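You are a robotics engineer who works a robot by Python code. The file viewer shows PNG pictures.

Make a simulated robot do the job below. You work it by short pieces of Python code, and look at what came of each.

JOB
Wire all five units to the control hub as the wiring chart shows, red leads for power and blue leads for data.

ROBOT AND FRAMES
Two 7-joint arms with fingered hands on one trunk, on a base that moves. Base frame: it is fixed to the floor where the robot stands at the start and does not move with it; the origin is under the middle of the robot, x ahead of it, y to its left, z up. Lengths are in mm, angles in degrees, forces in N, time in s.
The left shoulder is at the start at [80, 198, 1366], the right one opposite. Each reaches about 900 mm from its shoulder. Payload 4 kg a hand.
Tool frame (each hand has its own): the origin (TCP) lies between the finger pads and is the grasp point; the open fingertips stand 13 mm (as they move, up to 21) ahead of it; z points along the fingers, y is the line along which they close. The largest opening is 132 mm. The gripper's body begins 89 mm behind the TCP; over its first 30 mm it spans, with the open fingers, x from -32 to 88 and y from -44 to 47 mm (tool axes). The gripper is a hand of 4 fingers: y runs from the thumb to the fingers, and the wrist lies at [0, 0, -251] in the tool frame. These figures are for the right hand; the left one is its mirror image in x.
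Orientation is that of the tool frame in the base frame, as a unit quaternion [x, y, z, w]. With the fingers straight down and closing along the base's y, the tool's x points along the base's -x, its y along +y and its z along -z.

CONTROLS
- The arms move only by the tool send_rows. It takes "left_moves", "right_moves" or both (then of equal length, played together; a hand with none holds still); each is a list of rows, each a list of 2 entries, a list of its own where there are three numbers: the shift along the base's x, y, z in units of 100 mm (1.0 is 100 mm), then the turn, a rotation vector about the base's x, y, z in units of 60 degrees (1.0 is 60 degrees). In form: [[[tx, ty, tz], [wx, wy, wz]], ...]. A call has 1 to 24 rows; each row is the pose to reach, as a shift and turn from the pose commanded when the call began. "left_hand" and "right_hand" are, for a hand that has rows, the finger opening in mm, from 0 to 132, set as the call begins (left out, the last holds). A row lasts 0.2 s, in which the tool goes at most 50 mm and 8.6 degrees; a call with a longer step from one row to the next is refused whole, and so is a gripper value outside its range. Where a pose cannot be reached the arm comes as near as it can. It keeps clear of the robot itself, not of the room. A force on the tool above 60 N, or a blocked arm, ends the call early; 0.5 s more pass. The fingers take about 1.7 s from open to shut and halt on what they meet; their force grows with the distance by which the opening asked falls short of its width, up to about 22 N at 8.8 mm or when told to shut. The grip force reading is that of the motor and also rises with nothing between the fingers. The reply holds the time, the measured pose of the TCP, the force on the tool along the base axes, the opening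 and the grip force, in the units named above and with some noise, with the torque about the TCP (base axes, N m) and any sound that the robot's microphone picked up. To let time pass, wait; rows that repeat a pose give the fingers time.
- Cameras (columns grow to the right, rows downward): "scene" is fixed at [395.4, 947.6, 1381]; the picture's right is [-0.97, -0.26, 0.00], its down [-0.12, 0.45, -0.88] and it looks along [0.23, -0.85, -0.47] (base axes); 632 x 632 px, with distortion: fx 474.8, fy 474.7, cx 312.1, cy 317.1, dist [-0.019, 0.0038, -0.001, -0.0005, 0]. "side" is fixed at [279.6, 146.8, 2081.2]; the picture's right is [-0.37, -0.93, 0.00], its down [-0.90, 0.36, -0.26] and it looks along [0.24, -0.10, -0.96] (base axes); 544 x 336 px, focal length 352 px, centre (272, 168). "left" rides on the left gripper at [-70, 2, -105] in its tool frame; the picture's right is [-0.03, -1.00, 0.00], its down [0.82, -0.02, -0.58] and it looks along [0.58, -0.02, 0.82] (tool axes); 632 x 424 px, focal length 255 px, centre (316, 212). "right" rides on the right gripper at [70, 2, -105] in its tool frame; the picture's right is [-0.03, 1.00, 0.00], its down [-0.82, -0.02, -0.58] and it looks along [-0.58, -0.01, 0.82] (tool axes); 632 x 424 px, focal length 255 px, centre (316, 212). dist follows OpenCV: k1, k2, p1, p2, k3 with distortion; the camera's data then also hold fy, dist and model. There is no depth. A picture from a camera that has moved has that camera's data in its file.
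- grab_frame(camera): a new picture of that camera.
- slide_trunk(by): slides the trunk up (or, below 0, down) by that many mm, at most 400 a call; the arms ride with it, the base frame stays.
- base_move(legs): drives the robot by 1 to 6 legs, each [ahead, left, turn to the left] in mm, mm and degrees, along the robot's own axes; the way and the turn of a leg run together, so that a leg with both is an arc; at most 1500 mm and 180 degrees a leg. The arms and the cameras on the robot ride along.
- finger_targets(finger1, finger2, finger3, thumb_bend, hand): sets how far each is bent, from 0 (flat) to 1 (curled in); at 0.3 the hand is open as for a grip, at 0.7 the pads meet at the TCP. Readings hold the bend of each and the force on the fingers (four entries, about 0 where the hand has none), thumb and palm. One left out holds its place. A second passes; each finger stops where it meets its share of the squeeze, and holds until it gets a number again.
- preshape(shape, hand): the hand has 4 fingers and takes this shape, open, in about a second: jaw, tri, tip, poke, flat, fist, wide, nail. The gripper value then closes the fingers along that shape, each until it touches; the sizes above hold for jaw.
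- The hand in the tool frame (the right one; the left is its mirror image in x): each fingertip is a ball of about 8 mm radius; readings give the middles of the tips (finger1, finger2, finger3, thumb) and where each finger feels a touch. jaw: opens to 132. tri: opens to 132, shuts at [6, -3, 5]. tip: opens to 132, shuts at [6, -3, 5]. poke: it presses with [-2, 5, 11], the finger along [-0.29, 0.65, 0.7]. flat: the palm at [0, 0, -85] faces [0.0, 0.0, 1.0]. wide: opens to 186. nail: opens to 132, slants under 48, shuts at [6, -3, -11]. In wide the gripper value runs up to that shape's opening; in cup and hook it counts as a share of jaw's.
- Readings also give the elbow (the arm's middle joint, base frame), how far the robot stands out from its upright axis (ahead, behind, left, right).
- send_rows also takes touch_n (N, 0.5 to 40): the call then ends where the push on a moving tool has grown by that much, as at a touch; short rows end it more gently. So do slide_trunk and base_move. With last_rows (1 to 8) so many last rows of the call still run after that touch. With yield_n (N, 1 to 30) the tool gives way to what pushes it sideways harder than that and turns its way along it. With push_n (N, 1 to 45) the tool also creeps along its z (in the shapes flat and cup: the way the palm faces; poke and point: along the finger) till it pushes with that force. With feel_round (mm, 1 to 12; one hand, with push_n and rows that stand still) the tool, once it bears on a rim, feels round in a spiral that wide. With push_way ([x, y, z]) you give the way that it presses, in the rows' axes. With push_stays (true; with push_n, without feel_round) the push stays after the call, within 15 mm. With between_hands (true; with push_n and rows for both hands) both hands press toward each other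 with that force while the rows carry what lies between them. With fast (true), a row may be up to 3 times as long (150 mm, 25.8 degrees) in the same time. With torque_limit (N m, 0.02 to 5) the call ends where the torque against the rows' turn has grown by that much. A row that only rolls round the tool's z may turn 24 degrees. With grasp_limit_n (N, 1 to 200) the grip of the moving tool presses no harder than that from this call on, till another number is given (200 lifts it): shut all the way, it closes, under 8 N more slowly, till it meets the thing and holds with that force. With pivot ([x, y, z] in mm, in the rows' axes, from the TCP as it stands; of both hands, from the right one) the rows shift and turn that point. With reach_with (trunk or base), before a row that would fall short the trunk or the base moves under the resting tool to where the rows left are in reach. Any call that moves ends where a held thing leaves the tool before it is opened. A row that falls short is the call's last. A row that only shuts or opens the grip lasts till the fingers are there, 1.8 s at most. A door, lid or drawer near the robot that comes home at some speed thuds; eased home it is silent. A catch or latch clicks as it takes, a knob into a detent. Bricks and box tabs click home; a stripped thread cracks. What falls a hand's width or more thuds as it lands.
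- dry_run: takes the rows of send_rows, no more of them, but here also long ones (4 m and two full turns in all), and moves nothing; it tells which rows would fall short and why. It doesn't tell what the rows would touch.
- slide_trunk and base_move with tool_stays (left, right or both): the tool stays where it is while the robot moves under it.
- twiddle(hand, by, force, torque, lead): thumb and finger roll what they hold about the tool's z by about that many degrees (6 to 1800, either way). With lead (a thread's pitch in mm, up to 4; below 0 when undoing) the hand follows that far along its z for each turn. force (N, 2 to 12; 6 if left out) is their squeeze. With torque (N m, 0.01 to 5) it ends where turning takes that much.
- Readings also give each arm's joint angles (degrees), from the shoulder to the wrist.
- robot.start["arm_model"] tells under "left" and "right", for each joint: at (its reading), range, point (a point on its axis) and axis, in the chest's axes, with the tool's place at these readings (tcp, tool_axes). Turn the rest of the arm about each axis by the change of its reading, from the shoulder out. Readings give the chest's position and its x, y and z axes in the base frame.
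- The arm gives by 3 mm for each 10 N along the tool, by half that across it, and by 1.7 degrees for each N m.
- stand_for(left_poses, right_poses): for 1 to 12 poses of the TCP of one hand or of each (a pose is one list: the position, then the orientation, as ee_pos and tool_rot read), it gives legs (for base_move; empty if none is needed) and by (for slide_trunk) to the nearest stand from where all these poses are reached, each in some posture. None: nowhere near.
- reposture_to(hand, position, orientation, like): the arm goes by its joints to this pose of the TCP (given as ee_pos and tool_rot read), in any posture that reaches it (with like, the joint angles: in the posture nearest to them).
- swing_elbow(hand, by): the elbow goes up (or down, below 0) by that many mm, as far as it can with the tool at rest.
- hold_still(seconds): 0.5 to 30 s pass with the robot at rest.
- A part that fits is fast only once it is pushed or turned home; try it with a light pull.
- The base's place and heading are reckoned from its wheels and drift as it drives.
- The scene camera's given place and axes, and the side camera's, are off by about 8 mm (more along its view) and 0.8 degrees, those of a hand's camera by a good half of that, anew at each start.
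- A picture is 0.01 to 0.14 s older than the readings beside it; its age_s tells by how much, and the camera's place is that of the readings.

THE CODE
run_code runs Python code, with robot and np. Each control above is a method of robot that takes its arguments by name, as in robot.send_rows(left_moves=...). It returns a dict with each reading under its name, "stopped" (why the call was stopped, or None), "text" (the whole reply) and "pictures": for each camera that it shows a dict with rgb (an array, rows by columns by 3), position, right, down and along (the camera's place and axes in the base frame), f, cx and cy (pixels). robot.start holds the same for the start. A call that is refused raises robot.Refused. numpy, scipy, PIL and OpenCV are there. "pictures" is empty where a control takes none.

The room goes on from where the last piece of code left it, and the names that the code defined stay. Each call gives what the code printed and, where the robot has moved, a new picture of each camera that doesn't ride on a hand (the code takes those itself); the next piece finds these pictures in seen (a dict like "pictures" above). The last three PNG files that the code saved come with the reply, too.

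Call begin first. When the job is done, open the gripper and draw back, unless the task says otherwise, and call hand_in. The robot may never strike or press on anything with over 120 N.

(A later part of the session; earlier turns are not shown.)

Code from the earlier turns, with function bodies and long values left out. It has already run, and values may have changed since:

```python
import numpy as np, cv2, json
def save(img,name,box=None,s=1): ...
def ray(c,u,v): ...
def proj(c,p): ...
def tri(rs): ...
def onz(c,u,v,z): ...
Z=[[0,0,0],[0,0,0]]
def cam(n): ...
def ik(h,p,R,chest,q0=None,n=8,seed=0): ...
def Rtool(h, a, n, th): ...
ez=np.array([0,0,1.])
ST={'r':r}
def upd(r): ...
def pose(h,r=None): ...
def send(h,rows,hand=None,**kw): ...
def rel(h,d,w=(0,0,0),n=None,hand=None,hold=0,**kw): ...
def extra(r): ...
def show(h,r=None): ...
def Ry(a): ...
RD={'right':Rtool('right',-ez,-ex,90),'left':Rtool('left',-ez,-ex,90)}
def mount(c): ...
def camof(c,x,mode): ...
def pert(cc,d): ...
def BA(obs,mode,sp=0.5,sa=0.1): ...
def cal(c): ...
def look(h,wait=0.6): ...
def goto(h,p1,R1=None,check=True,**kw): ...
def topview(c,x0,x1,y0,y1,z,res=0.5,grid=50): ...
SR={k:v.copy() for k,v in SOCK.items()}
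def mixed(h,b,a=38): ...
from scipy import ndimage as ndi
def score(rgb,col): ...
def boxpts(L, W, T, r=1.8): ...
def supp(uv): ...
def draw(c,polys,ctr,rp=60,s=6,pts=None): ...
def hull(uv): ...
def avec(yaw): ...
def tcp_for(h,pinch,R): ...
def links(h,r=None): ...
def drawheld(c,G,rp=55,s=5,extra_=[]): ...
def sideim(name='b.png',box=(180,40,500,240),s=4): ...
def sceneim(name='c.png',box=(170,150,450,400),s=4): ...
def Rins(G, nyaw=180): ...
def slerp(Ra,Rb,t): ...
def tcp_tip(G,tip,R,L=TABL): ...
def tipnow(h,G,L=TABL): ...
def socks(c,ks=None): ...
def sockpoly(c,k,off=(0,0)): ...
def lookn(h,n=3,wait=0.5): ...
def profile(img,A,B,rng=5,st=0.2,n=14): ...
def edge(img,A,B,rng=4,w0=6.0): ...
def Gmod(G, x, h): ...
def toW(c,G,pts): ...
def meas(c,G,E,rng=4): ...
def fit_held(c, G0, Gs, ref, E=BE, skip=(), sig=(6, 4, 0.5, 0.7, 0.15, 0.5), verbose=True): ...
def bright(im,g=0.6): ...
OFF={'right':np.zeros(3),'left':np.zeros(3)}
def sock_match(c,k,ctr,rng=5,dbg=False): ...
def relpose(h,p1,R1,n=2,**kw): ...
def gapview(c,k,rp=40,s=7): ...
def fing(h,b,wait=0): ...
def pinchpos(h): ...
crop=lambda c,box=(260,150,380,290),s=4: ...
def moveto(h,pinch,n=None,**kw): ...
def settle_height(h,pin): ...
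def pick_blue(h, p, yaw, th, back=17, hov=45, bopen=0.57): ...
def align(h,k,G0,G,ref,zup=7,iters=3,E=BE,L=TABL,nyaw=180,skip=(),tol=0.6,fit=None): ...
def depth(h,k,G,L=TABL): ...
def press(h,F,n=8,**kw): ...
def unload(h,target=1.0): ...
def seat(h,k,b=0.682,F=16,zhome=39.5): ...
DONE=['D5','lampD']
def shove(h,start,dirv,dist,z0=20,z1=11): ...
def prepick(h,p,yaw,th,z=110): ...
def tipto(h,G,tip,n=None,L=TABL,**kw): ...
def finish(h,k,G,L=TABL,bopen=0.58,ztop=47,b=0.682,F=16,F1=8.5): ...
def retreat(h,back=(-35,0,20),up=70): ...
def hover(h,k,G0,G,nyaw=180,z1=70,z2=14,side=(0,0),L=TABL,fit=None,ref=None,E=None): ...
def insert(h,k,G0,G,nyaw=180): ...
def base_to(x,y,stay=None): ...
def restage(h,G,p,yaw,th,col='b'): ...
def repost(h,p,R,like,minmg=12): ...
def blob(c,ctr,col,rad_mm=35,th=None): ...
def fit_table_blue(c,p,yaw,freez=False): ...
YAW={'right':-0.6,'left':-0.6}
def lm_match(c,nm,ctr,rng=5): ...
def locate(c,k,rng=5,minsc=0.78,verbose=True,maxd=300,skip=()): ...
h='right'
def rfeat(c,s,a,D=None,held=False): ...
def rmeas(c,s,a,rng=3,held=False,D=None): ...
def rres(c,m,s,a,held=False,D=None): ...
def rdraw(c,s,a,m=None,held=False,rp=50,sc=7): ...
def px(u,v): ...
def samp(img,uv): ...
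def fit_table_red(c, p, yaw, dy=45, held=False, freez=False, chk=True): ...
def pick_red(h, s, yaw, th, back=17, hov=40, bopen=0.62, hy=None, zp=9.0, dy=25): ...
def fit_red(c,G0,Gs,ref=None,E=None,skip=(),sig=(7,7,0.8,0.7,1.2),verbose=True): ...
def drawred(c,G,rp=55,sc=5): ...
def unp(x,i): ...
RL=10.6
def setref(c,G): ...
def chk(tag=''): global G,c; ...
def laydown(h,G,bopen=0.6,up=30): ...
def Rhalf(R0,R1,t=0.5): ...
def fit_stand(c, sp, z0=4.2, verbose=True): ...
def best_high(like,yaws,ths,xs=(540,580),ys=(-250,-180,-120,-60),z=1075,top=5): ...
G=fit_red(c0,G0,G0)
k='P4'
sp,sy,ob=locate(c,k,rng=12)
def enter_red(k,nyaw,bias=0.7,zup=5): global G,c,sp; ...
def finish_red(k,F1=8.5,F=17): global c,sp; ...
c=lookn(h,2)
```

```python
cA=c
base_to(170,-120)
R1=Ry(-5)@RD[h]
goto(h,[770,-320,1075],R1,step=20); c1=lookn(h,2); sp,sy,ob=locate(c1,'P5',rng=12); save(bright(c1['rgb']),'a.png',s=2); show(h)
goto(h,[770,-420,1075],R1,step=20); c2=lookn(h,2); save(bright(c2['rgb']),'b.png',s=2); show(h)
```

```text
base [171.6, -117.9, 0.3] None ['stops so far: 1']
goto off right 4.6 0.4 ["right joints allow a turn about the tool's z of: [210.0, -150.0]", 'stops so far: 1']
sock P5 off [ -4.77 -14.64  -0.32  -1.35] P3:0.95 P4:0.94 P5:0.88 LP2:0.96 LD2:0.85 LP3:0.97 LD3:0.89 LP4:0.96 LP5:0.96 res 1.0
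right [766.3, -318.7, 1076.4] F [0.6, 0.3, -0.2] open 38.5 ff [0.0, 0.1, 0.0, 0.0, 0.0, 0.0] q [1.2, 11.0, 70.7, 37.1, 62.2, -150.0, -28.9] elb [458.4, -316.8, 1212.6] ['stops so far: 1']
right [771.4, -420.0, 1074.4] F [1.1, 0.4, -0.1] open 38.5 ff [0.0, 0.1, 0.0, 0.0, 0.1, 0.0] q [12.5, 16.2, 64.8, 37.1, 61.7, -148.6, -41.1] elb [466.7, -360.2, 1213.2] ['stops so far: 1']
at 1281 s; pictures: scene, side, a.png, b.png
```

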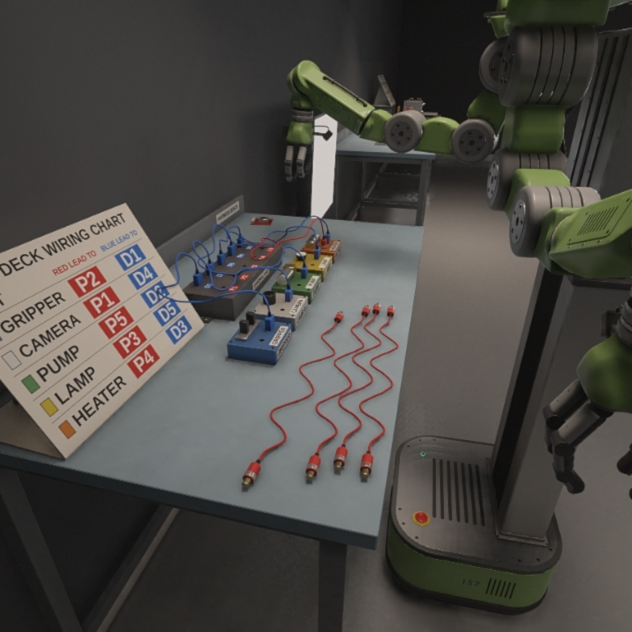

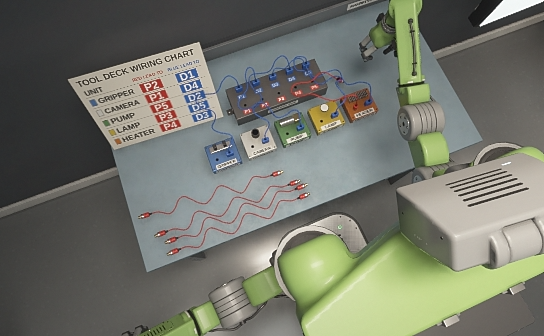

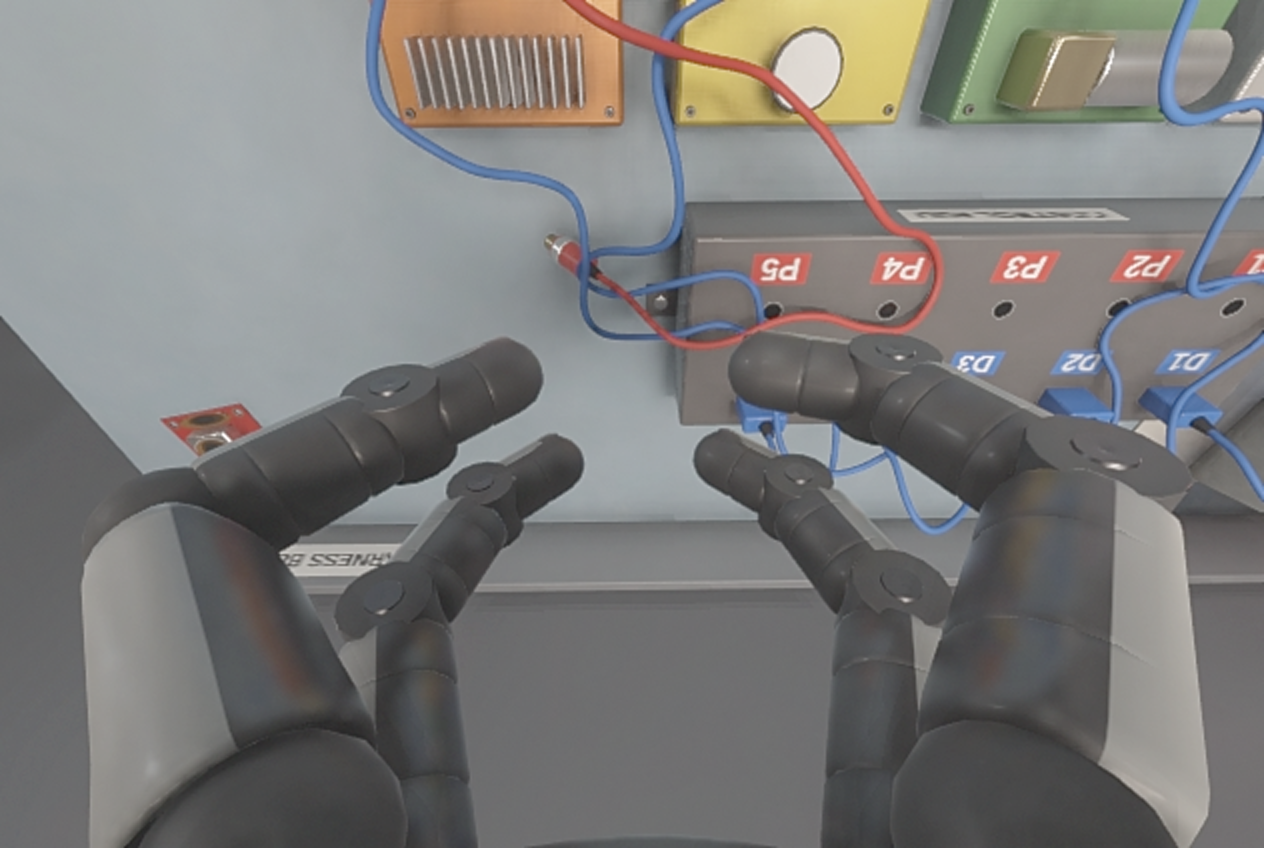

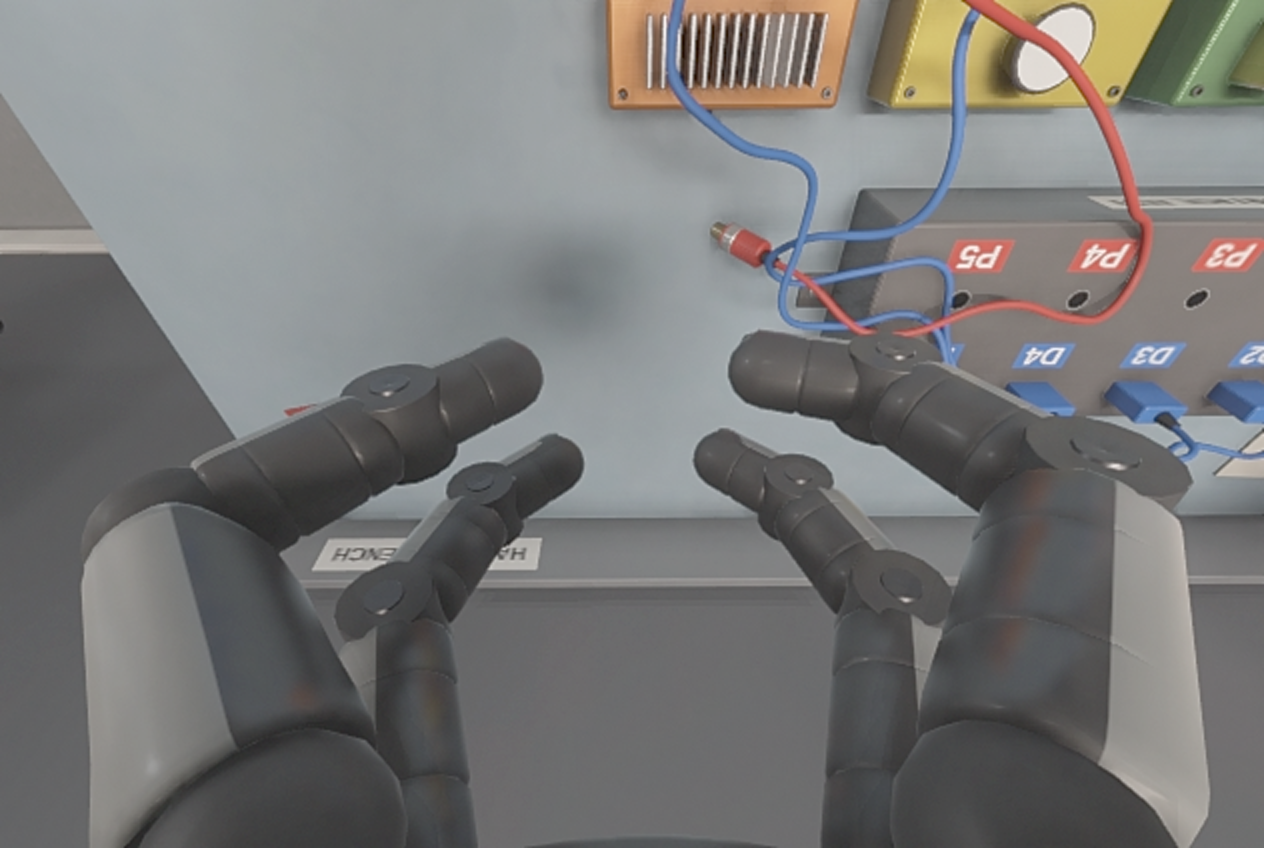

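```python
OFF[h]=sp-SR['P5']; YAW[h]=sy
def t2(a,b): p,e=tri([ray(c1,a[0]/2,a[1]/2),ray(c2,b[0]/2,b[1]/2)]); return p.round(0),e[0]
print('tip',t2((549,240),(716,230))); print('ring',t2((560,248),(731,237))); print('rear',t2((584,264),(761,253))); print('boot',t2((600,275),(778,264)))
print('heater blue')
for a,b in zip([(372,60),(385,110),(440,152),(500,174),(555,185),(580,205),(585,260),(585,305),(600,332),(650,337),(720,326)],[(670,45),(682,97),(725,136),(765,152),(800,162),(812,187),(800,248),(783,295),(795,324),(840,325),(905,316)]): print(t2(a,b))
print('lamp blue')
for a,b in zip([(662,50),(660,100),(676,170),(678,220),(655,247),(600,254),(582,270),(592,289),(630,293),(690,277),(740,275),(757,300)],[(965,35),(958,85),(955,155),(935,205),(890,233),(810,239),(770,261),(782,281),(815,281),(880,266),(935,265),(948,290)]): print(t2(a,b))
print('red')
for a,b in zip([(630,300),(665,335),(700,345),(745,335),(810,317),(890,328),(937,270),(925,238),(840,150),(780,85)],[(815,290),(855,327),(885,337),(930,327),(1015,305),(1085,319),(1142,258),(1145,222),(1110,132),(1075,65)]): print(t2(a,b))
save(np.hstack([bright(c1['rgb'][80:190,250:390]),bright(c2['rgb'][80:190,335:475])]),'a.png',s=6)
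print({k_:(SR[k_]+OFF[h]).round(0) for k_ in('P4','P5','D5','heatP','heatD','lampD')})
```

```text
tip (array([ 806., -370.,  855.]), 0.45)
ring (array([ 807., -362.,  865.]), 0.19)
rear (array([ 811., -347.,  881.]), 0.2)
boot (array([ 815., -338.,  887.]), 0.13)
heater blue
(array([ 706., -406.,  956.]), 1.79)
(array([ 719., -402.,  966.]), 1.92)
(array([ 732., -387.,  967.]), 1.21)
(array([ 741., -369.,  955.]), 0.13)
(array([ 750., -350.,  939.]), 0.74)
(array([ 761., -341.,  932.]), 0.14)
(array([ 788., -341.,  931.]), 0.58)
(array([ 814., -344.,  927.]), 0.57)
(array([ 828., -337.,  932.]), 0.87)
(array([ 834., -310.,  926.]), 0.35)
(array([ 837., -269.,  913.]), 0.07)
lamp blue
(array([ 706., -306.,  953.]), 1.79)
(array([ 719., -307.,  960.]), 1.58)
(array([ 741., -301.,  962.]), 1.12)
(array([ 761., -299.,  958.]), 0.63)
(array([ 777., -308.,  946.]), 0.42)
(array([ 788., -334.,  923.]), 0.17)
(array([ 807., -346.,  901.]), 0.88)
(array([ 814., -341.,  911.]), 1.06)
(array([ 819., -320.,  903.]), 0.15)
(array([ 811., -287.,  903.]), 0.23)
(array([ 809., -260.,  908.]), 0.52)
(array([ 823., -249.,  911.]), 0.28)
red
(array([ 822., -320.,  906.]), 0.35)
(array([ 835., -301.,  925.]), 0.71)
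(array([ 844., -281.,  921.]), 0.53)
(array([ 842., -255.,  916.]), 0.53)
(array([ 822., -226.,  932.]), 0.19)
(array([ 836., -176.,  922.]), 0.24)
(array([ 807., -155.,  911.]), 0.05)
(array([ 786., -172.,  918.]), 0.5)
(array([ 740., -234.,  945.]), 0.5)
(array([ 717., -263.,  951.]), 0.83)
{'P4': array([ 830., -174.,  910.]), 'P5': array([ 830., -240.,  910.]), 'D5': array([ 892., -240.,  910.]), 'heatP': array([ 679., -352.,  886.]), 'heatD': array([ 679., -402.,  886.]), 'lampD': array([ 679., -267.,  886.])}
at 1281 s; pictures: a.png
```

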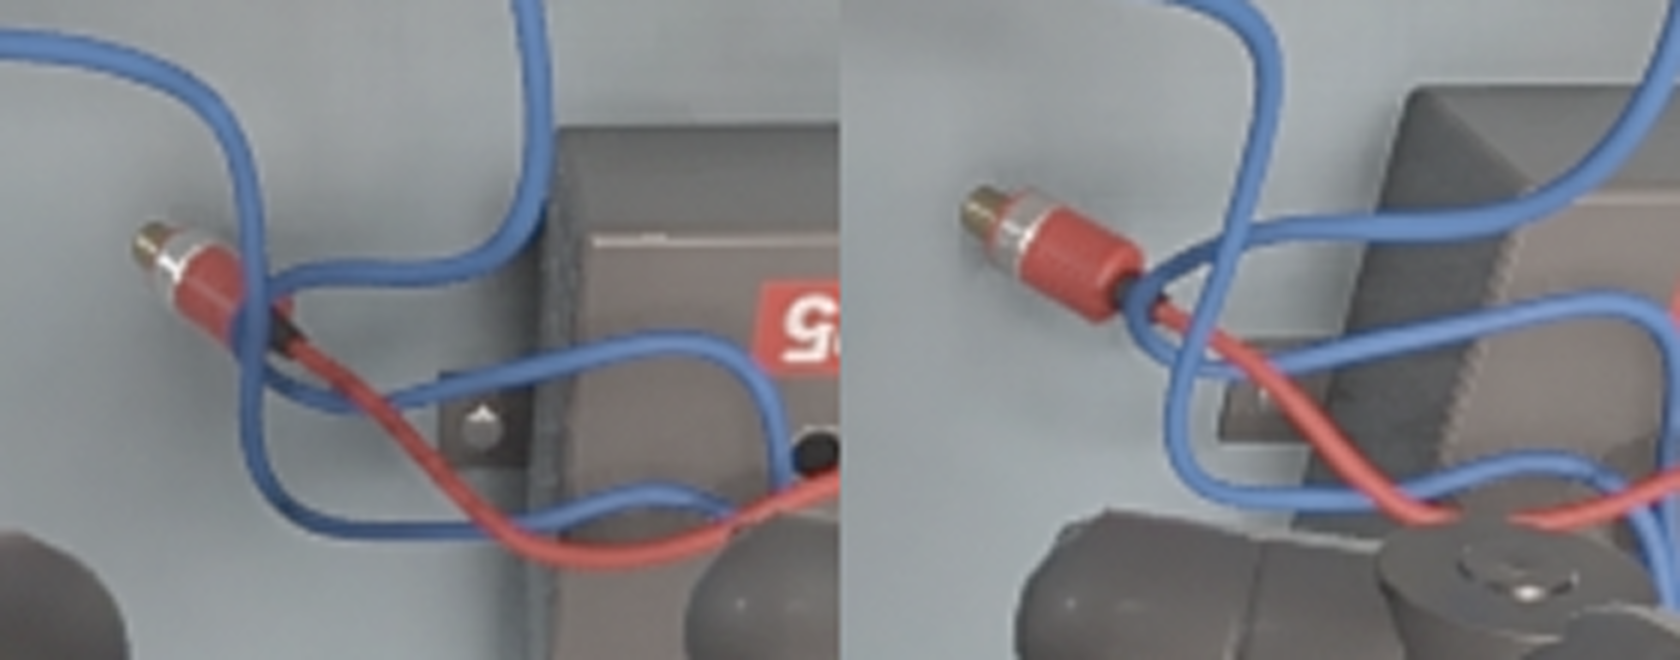

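```python
ch=np.array(ST['r']['chest position']); q0=np.array(ST['r'][h+'_joint angles']); print(ch)
for by in (-118,-60,-200):
  for p,yw,th in(((824,-222,1060),90,20),((824,-222,924),90,20),((803,-312,1040),90,25),((803,-312,1130),90,40),((803,-312,1190),80,55),((600,-150,1180),70,55),((560,-150,1000),80,40)):
    Rr=Rtool(h,avec(yw),ez,th); print(by,p,yw,th,ik(h,tcp_for(h,p,Rr),Rr,ch+[0,by+118,0],q0=np.array([0,-10,65,50,75,-120,50.]),n=1)[0])
```

```text
[ 173.8 -115.5 1366.2]
-118 (824, -222, 1060) 90 20 (np.float64(0.0), 21, array([  -2.,   36.,   48.,   23.,   71., -134.,   58.]))
-118 (824, -222, 924) 90 20 (np.float64(0.0), 31, array([  -2.,   36.,   25.,   33.,   58., -114.,   41.]))
-118 (803, -312, 1040) 90 25 (np.float64(0.0), 20, array([   9.,   29.,   53.,   22.,   78., -137.,   50.]))
-118 (803, -312, 1130) 90 40 (np.float64(0.0), 14, array([  15.,   38.,   54.,   16.,  105., -150.,   63.]))
-118 (803, -312, 1190) 80 55 (np.float64(0.0), 19, array([  21.,   32.,   60.,   21.,  118., -145.,   71.]))
-118 (600, -150, 1180) 70 55 (np.float64(0.0), 19, array([   5.,  -31.,   76.,   95.,  109., -138.,  102.]))
-118 (560, -150, 1000) 80 40 (np.float64(0.0), 27, array([  -3.,  -39.,   63.,   94.,   87., -130.,   75.]))
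-60 (824, -222, 1060) 90 20 (np.float64(0.0), 20, array([   4.,   36.,   48.,   22.,   73., -137.,   54.]))
-60 (824, -222, 924) 90 20 (np.float64(0.0), 30, array([   4.,   37.,   26.,   32.,   59., -117.,   37.]))
-60 (803, -312, 1040) 90 25 (np.float64(0.0), 19, array([  15.,   34.,   49.,   21.,   79., -140.,   46.]))
-60 (803, -312, 1130) 90 40 (np.float64(0.0), 9, array([  21.,   45.,   47.,   14.,  107., -155.,   60.]))
-60 (803, -312, 1190) 80 55 (np.float64(0.0), 12, array([  26.,   40.,   52.,   17.,  123., -152.,   71.]))
-60 (600, -150, 1180) 70 55 (np.float64(0.0), 14, array([  17.,  -32.,   81.,   90.,  124., -149.,  104.]))
-60 (560, -150, 1000) 80 40 (np.float64(0.0), 23, array([   9.,  -43.,   70.,   88.,   96., -139.,   71.]))
-200 (824, -222, 1060) 90 20 (np.float64(0.0), 24, array([ -10.,   40.,   42.,   26.,   67., -129.,   62.]))
-200 (824, -222, 924) 90 20 (np.float64(0.0), 33, array([ -10.,   41.,   18.,   35.,   55., -110.,   46.]))
-200 (803, -312, 1040) 90 25 (np.float64(0.0), 22, array([   1.,   27.,   55.,   24.,   75., -133.,   55.]))
-200 (803, -312, 1130) 90 40 (np.float64(0.0), 18, array([   7.,   32.,   59.,   20.,   99., -143.,   65.]))
-200 (803, -312, 1190) 80 55 (np.float64(0.0), 24, array([  12.,   25.,   66.,   26.,  109., -135.,   71.]))
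-200 (600, -150, 1180) 70 55 (np.float64(0.0), 23, array([ -12.,  -27.,   72.,   97.,   89., -126.,  102.]))
-200 (560, -150, 1000) 80 40 (np.float64(0.0), 33, array([ -19.,  -33.,   58.,   94.,   75., -118.,   80.]))
at 1281 s; pictures: none, as the robot has not moved
```

```python
base_to(210,-170,stay='right'); fing(h,0.63)
Rr=Rtool(h,avec(90),ez,20)
goto(h,tcp_for(h,[800,-300,1070],Rhalf(pose(h)[1],Rr)),Rhalf(pose(h)[1],Rr),step=20)
goto(h,tcp_for(h,[790,-222,1030],Rr),Rr,step=20); c1=lookn(h,2); sp,sy,ob=locate(c1,'P5',rng=12); OFF[h]=sp-SR['P5']
goto(h,tcp_for(h,[826,-222,1000],Rr),Rr,step=20); c2=lookn(h,2); show(h)
save(bright(c1['rgb']),'a.png',s=2); save(bright(c2['rgb']),'b.png',s=2)
```

```text
base [211.5, -169.4, 0.4] None ['stops so far: 1']
sock P5 off [ -6.72 -14.68  -0.39  -1.3 ] pumpP:0.98 P3:0.97 P4:0.95 LP3:0.95 LD3:0.95 LP4:0.93 LD4:0.94 LP5:0.86 res 0.6
right [828.2, -207.6, 1011.1] F [0.6, 0.6, 0.2] open 38.5 ff [0.0, 0.0, 0.0, 0.1, 0.1, 0.0] q [-7.2, 21.4, 65.5, 15.2, 62.1, -121.9, 53.7] elb [520.3, -334.4, 1219.1] ['stops so far: 1']
at 1290 s; pictures: scene, side, a.png, b.png
```

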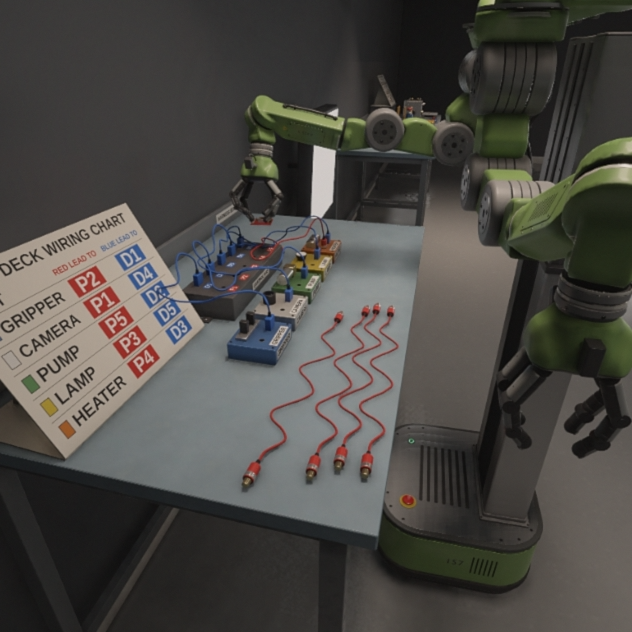

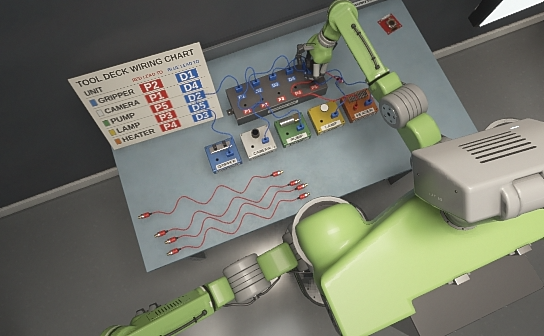

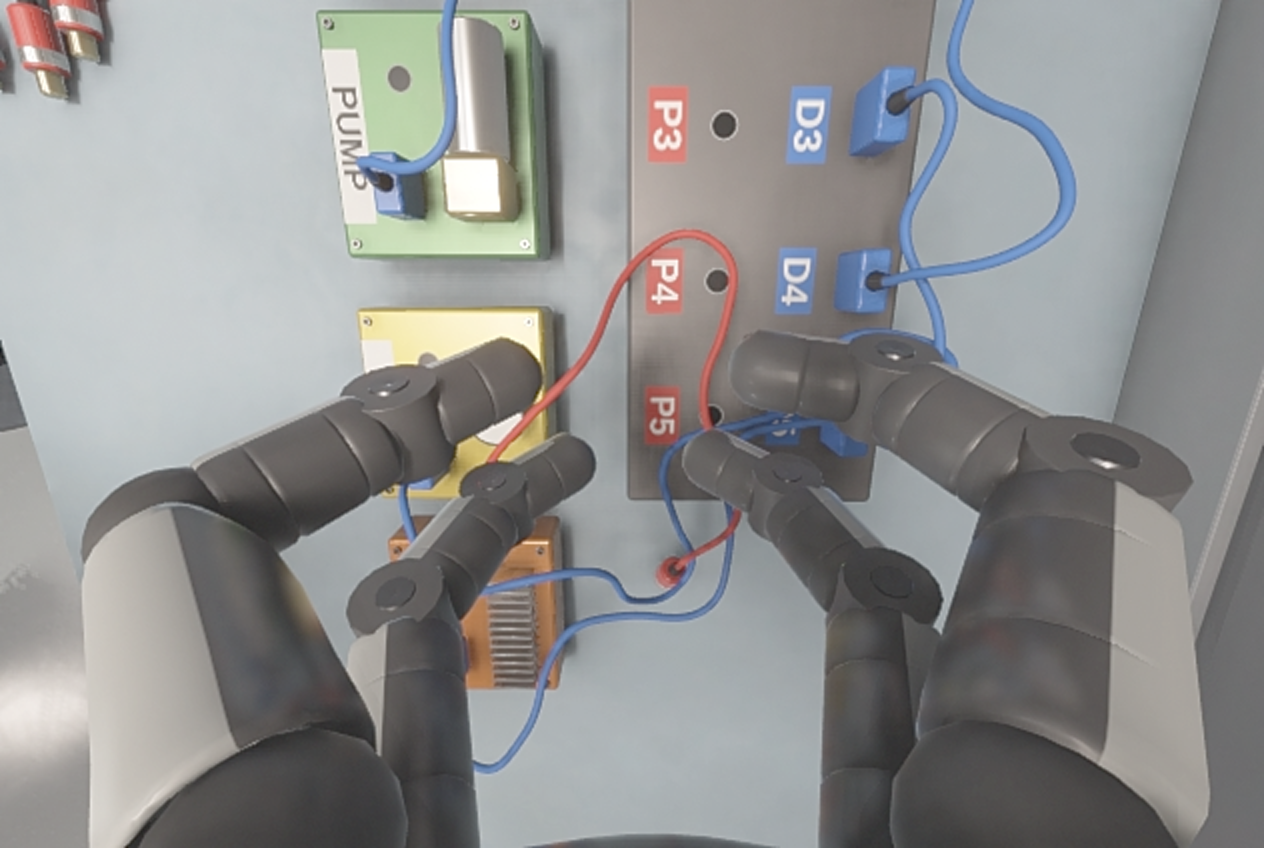

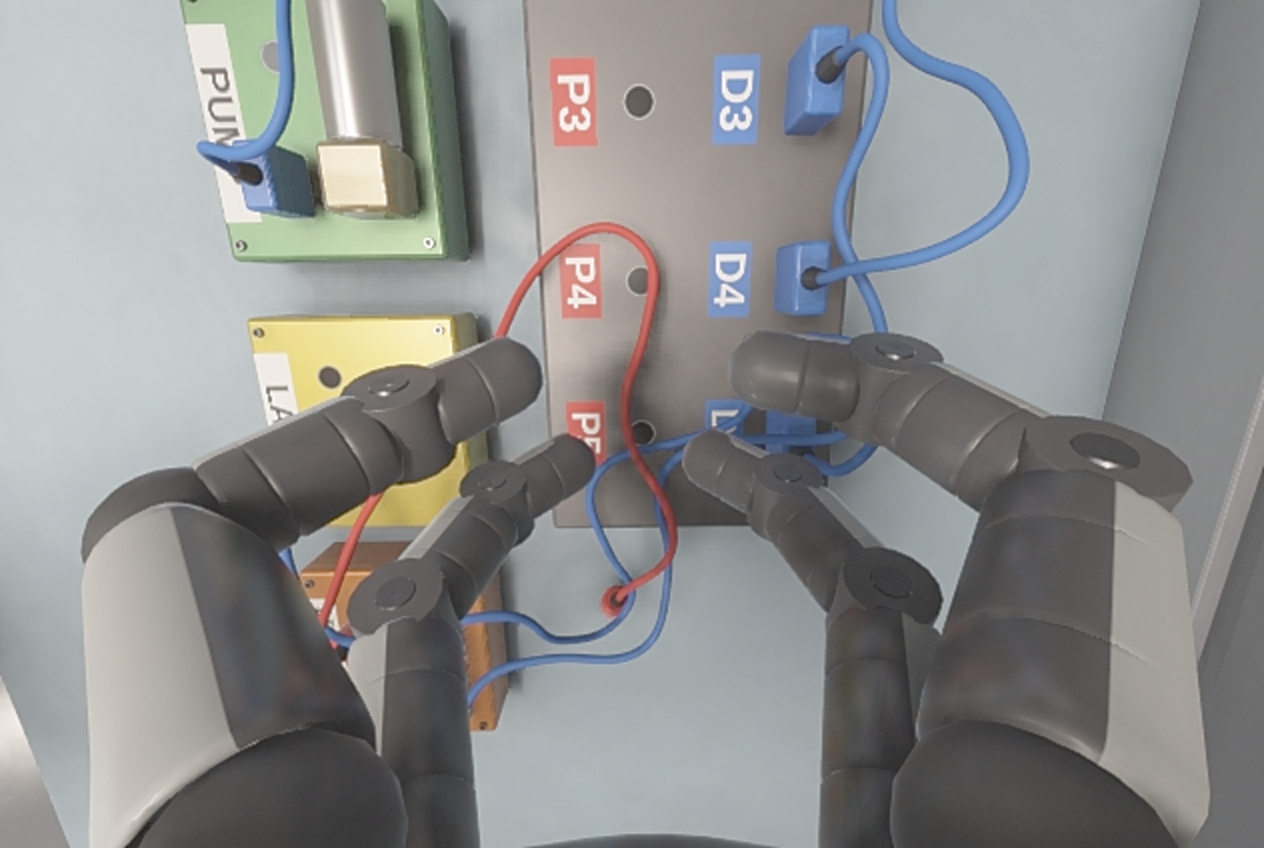

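```python
def curve3d(cA,cB,uvs,col='r',z0=905,z1=975):
    sB=cv2.GaussianBlur(score(cB['rgb'],col),(0,0),1.0); sA=cv2.GaussianBlur(score(cA['rgb'],col),(0,0),1.0); out=[]
    for u,v in uvs:
        us=np.arange(u-4,u+4.01,.25); w=ndi.map_coordinates(sA,[np.full_like(us,v),us],order=1); w=np.clip(w-w.max()*.5,0,None); u=(us*w).sum()/w.sum()
        zs=np.arange(z0,z1,.5); P_=np.array([onz(cA,u,v,z) for z in zs]); q=proj(cB,P_); w=ndi.map_coordinates(sB,[q[:,1],q[:,0]],order=1)
        i=np.argmax(w); ww=np.clip(w-w[i]*.6,0,None)*(np.abs(zs-zs[i])<20); z=(zs*ww).sum()/ww.sum(); out.append(np.r_[onz(cA,u,v,z),w[i]])
    return np.array(out)
print(curve3d(c2,c1,[(327,140),(324,160),(319,178),(315,190),(313,200),(313,208),(315,216)]).round(1)); print('P5',sp)
print(curve3d(c2,c1,[(336,265),(333,280)],z0=890,z1=960).round(1))
```

```text
[[ 836.9 -175.2  911.9    0.6]
 [ 833.7 -191.2  913.2    0.6]
 [ 829.  -205.9  914.6    0.5]
 [ 825.  -215.9  915.1    0.5]
 [ 823.  -224.3  916.4    0.5]
 [ 822.7 -231.2  917.2    0.5]
 [ 823.6 -237.9  919.     0.5]]
P5 [ 827.75 -240.28  909.75]
[[ 842.6 -290.7  908.3    0.1]
 [ 839.5 -311.8  899.5    0.4]]
at 1290 s; pictures: none, as the robot has not moved
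```

```python
moveto(h,pinchpos(h)+[0,0,30])
r=upd(robot.preshape(shape='nail',hand=h)); ims=[]
for o in (30,14,0):
    r=send(h,[Z]*8,hand=o); print(o,r[h+'_opening'],r[h+'_fingertips'],r[h+'_finger forces']); ims.append(bright(cam(h)['rgb'][100:330,190:450]))
r=send(h,[Z]*6,hand=24); print(r[h+'_fingertips'])
save(np.hstack(ims),'a.png',s=2); sceneim(box=(215,150,305,240),s=9)
```

```text
30 31.1 [[18.7, 24.1, -10.5], [-18.1, 22.7, -11.8], [-17.4, -22.8, -11.4], [18.5, -24.0, -9.9]] [0.1, 0.1, 0.0, 0.0, 0.1, 0.1]
14 13.9 [[18.3, 14.5, -11.4], [-17.8, 14.6, -11.1], [-17.8, -13.9, -10.7], [17.6, -15.8, -10.6]] [0.1, 0.0, 0.0, 0.0, 0.0, 0.1]
0 0.0 [[18.0, 4.3, -11.9], [-18.1, 6.6, -10.9], [-18.2, -5.6, -11.5], [18.5, -5.6, -12.1]] [0.0, 0.0, 0.1, 0.0, 0.0, 0.0]
[[18.0, 20.0, -10.5], [-18.4, 19.8, -10.1], [-18.1, -20.6, -10.7], [18.4, -20.0, -10.6]]
at 1303 s; pictures: scene, side, a.png, c.png
```

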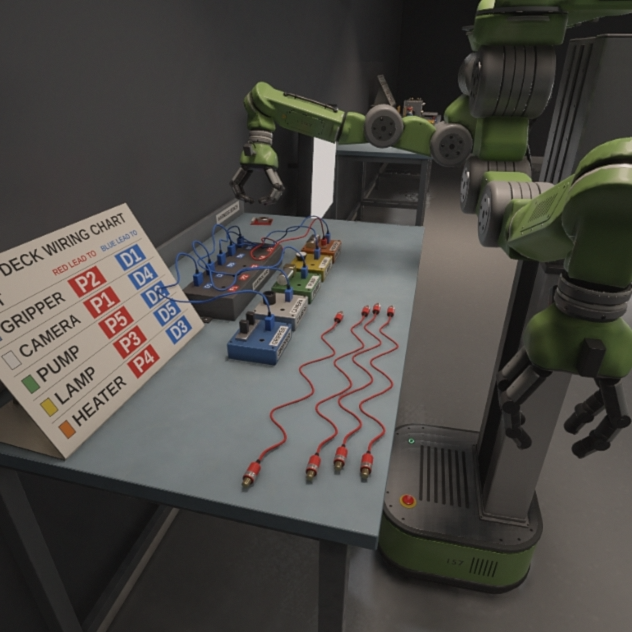

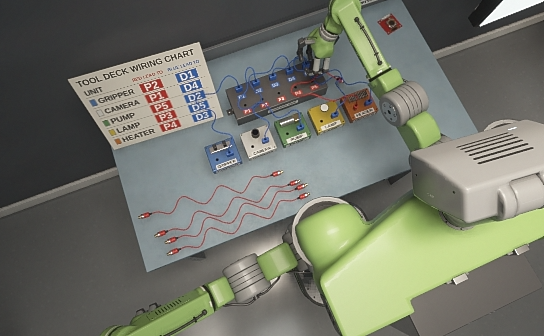

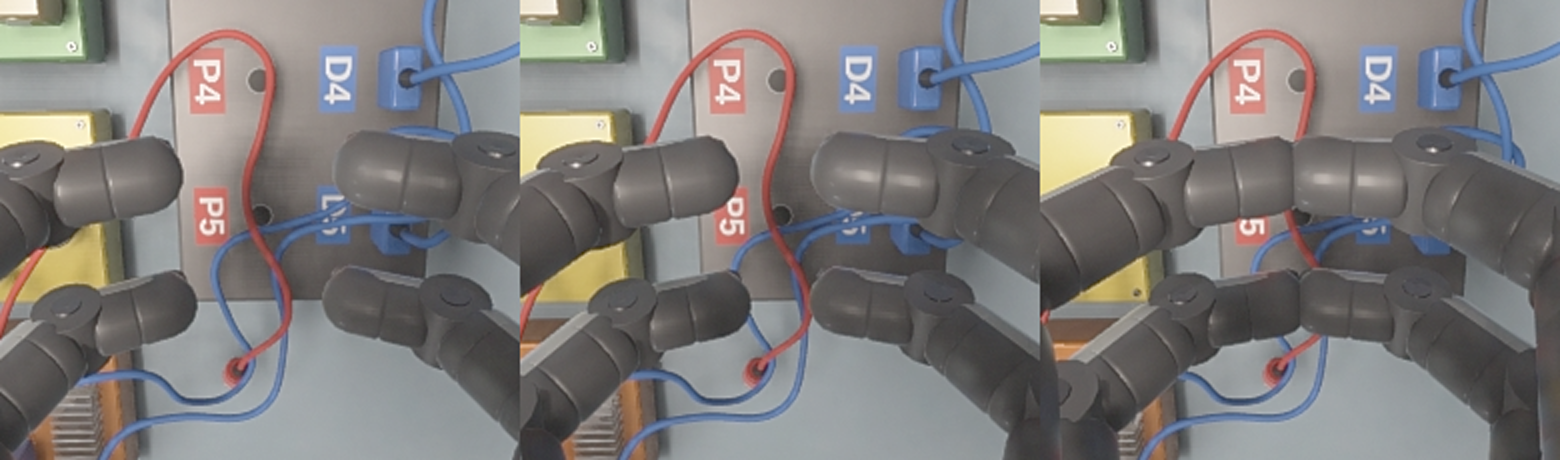

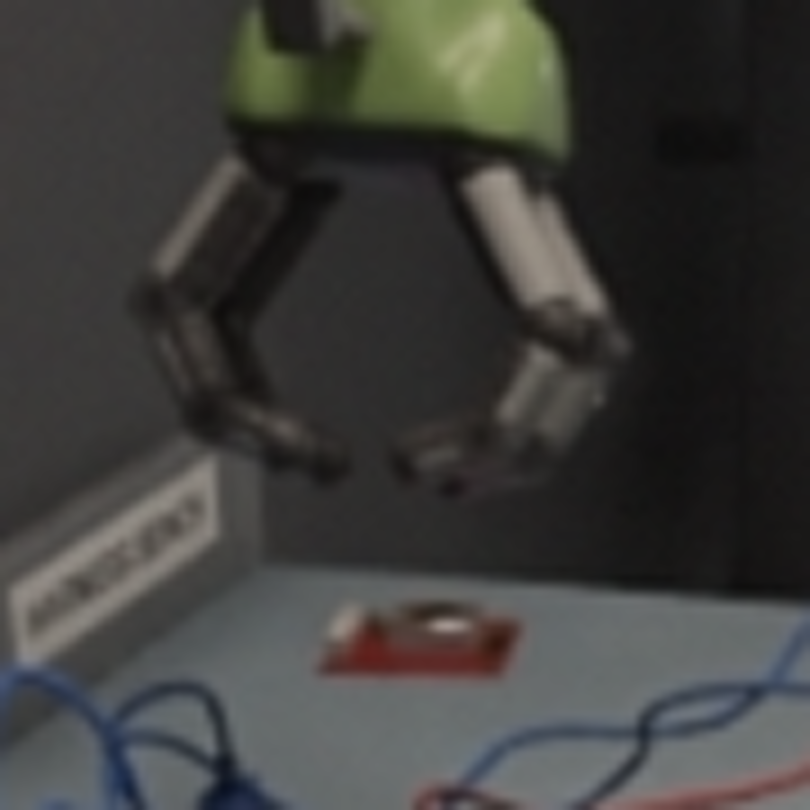

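```python
send(h,[Z]*5,hand=28)
Rr=Rtool(h,avec(85),ez,2)
goto(h,[822,-208,975],Rr,step=15); goto(h,[823,-208,932],Rr,step=10)
c=lookn(h,1); im0=bright(c['rgb']); show(h)
r=rel(h,[0,0,-24],n=8,touch_n=2.0); c=lookn(h,1); show(h); print(pose(h)[0][2]-sp[2])
save(np.hstack([im0[60:400,130:510],bright(c['rgb'])[60:400,130:510]]),'a.png',s=2)
```

```text
right [822.4, -208.7, 932.5] F [-0.4, 0.5, 0.1] open 26.7 ff [0.0, 0.0, 0.0, 0.0, 0.0, 0.0] q [-15.2, 24.6, 52.8, 18.4, 41.1, -116.9, 59.8] elb [523.8, -299.6, 1188.5] ['stops so far: 1']
right [824.0, -208.8, 909.0] F [0.3, 0.2, 1.2] open 26.7 ff [0.1, 0.1, 0.1, 0.0, 0.0, 0.0] q [-15.2, 25.2, 49.0, 18.9, 38.9, -112.9, 57.5] elb [521.8, -300.6, 1182.3] ['stops so far: 1']
-0.750237202987023
at 1310 s; pictures: scene, side, a.png
```

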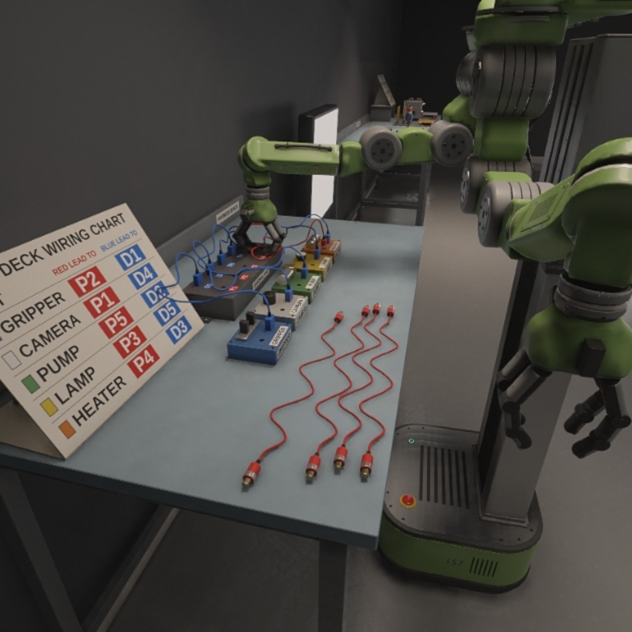

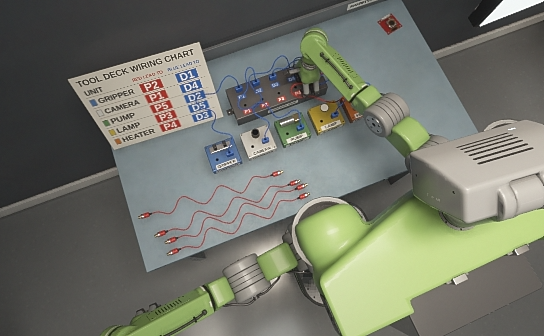

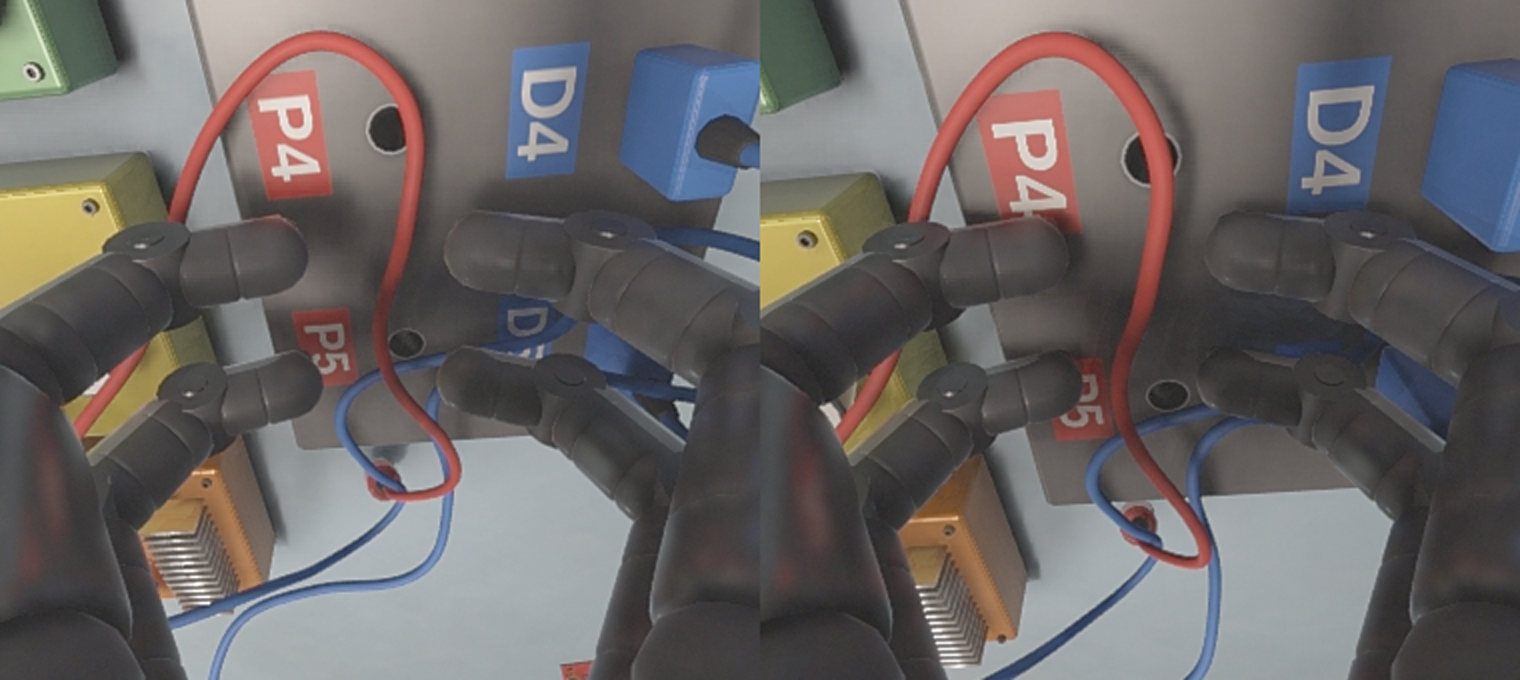

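```python
r=rel(h,[0,0,-4],n=4,touch_n=2.0); r=upd(robot.hold_still(seconds=0.5)); show(h); print(pose(h)[0][2]-sp[2],r[h+'_mean force'])
r=send(h,[Z]*8,hand=0); r=upd(robot.hold_still(seconds=0.5)); show(h); print(r[h+'_fingertips'],r[h+'_mean force']); c=lookn(h,1); im0=bright(c['rgb'])
r=rel(h,[-4,3,35],n=5,touch_n=4); c=lookn(h,1); show(h)
save(np.hstack([im0[60:400,130:510],bright(c['rgb'])[60:400,130:510]]),'a.png',s=2)
```

```text
STOPPED stopped in row 4 (right hand): the force on the tool changed by as much as was asked; the commanded pose now lies on the row's line, as far along as the tool got
right [823.6, -207.7, 907.5] F [-0.8, -0.3, 1.1] open 28.1 ff [0.0, 0.1, 0.0, 0.0, 0.0, 0.0] q [-15.2, 25.1, 49.0, 18.9, 38.8, -112.7, 57.5] elb [529.2, -299.5, 1180.4] ['stops so far: 1']
-2.250237202987023 [-0.58, 0.12, 0.6]
right [823.7, -207.7, 907.9] F [0.4, 0.7, 1.2] open 0.3 ff [0.0, 0.0, 0.0, 0.0, 0.0, 0.1] q [-15.2, 25.2, 49.0, 18.8, 38.9, -112.8, 57.5] elb [525.4, -303.0, 1180.3] ['stops so far: 1']
[[18.5, 5.5, -9.7], [-17.9, 4.7, -9.7], [-18.2, -4.8, -10.2], [18.3, -4.8, -10.0]] [0.72, -0.09, 1.57]
right [818.2, -206.8, 942.6] F [0.9, 0.3, 0.3] open 0.3 ff [0.1, 0.0, 0.1, 0.1, 0.0, 0.0] q [-15.5, 23.4, 55.8, 17.6, 42.0, -118.4, 61.0] elb [521.6, -299.6, 1194.5] ['stops so far: 1']
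at 1318 s; pictures: scene, side, a.png
```

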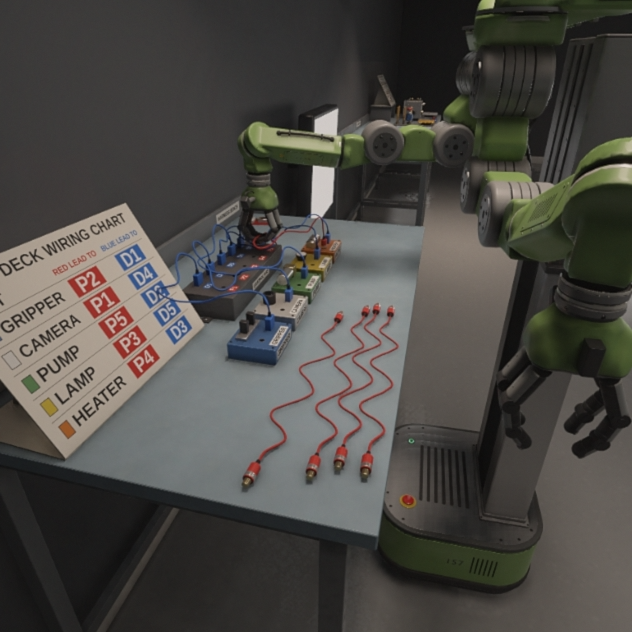

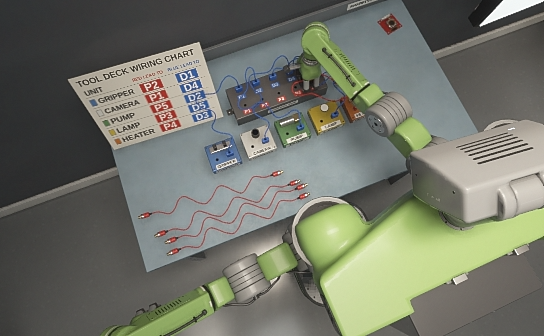

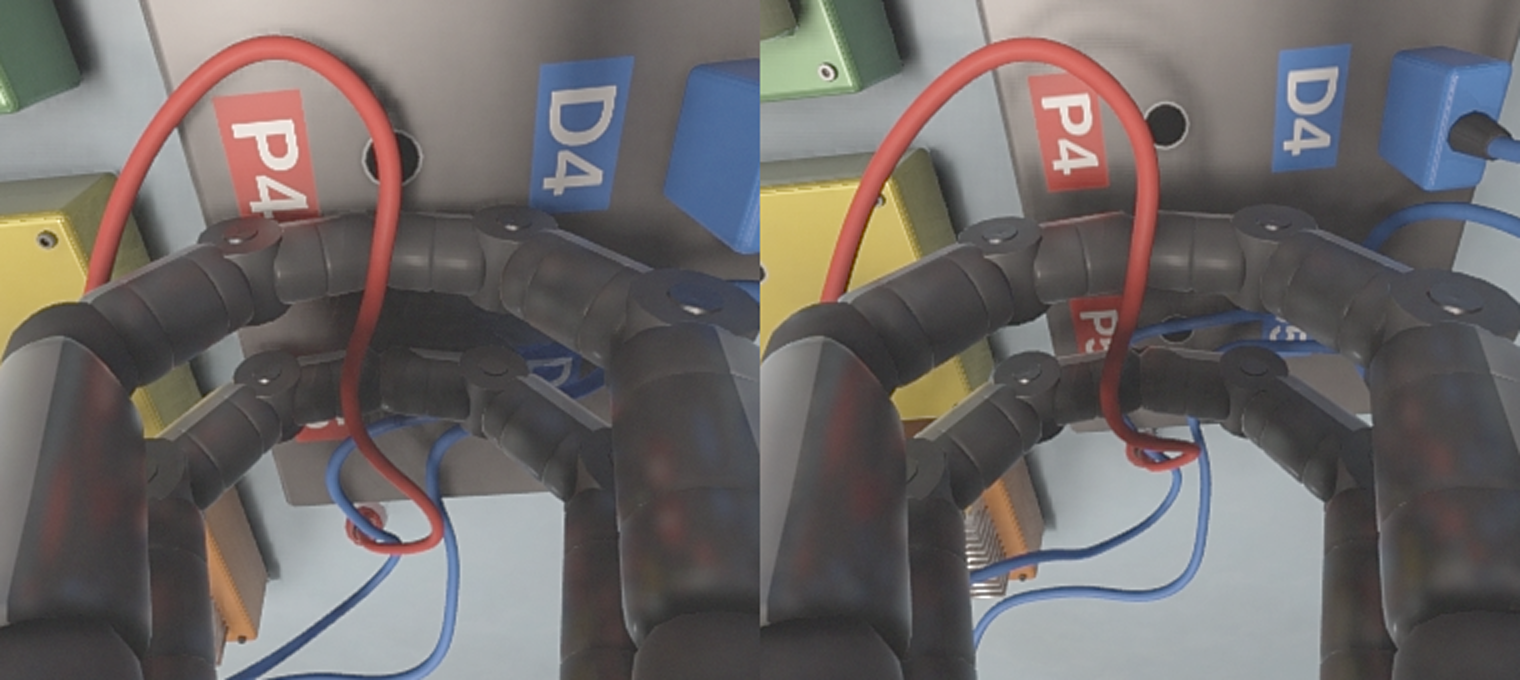

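```python
ims=[]
for d in ([-5,-20,50],[-5,-5,50]):
    r=rel(h,d,n=6,touch_n=2.5); c=lookn(h,1); ims.append(bright(c['rgb'])[60:424,110:510]); print(pose(h)[0],ST['r'][h+'_mean force'])
    if r['stopped']: break
save(np.hstack(ims),'a.png',s=2); sceneim(box=(215,160,345,290),s=7)
```

```text
[ 814.6 -226.   992.3] [-0.21, -0.26, 0.16]
[ 807.7 -231.4 1042.1] [0.27, -0.23, -0.24]
at 1324 s; pictures: scene, side, a.png, c.png
```

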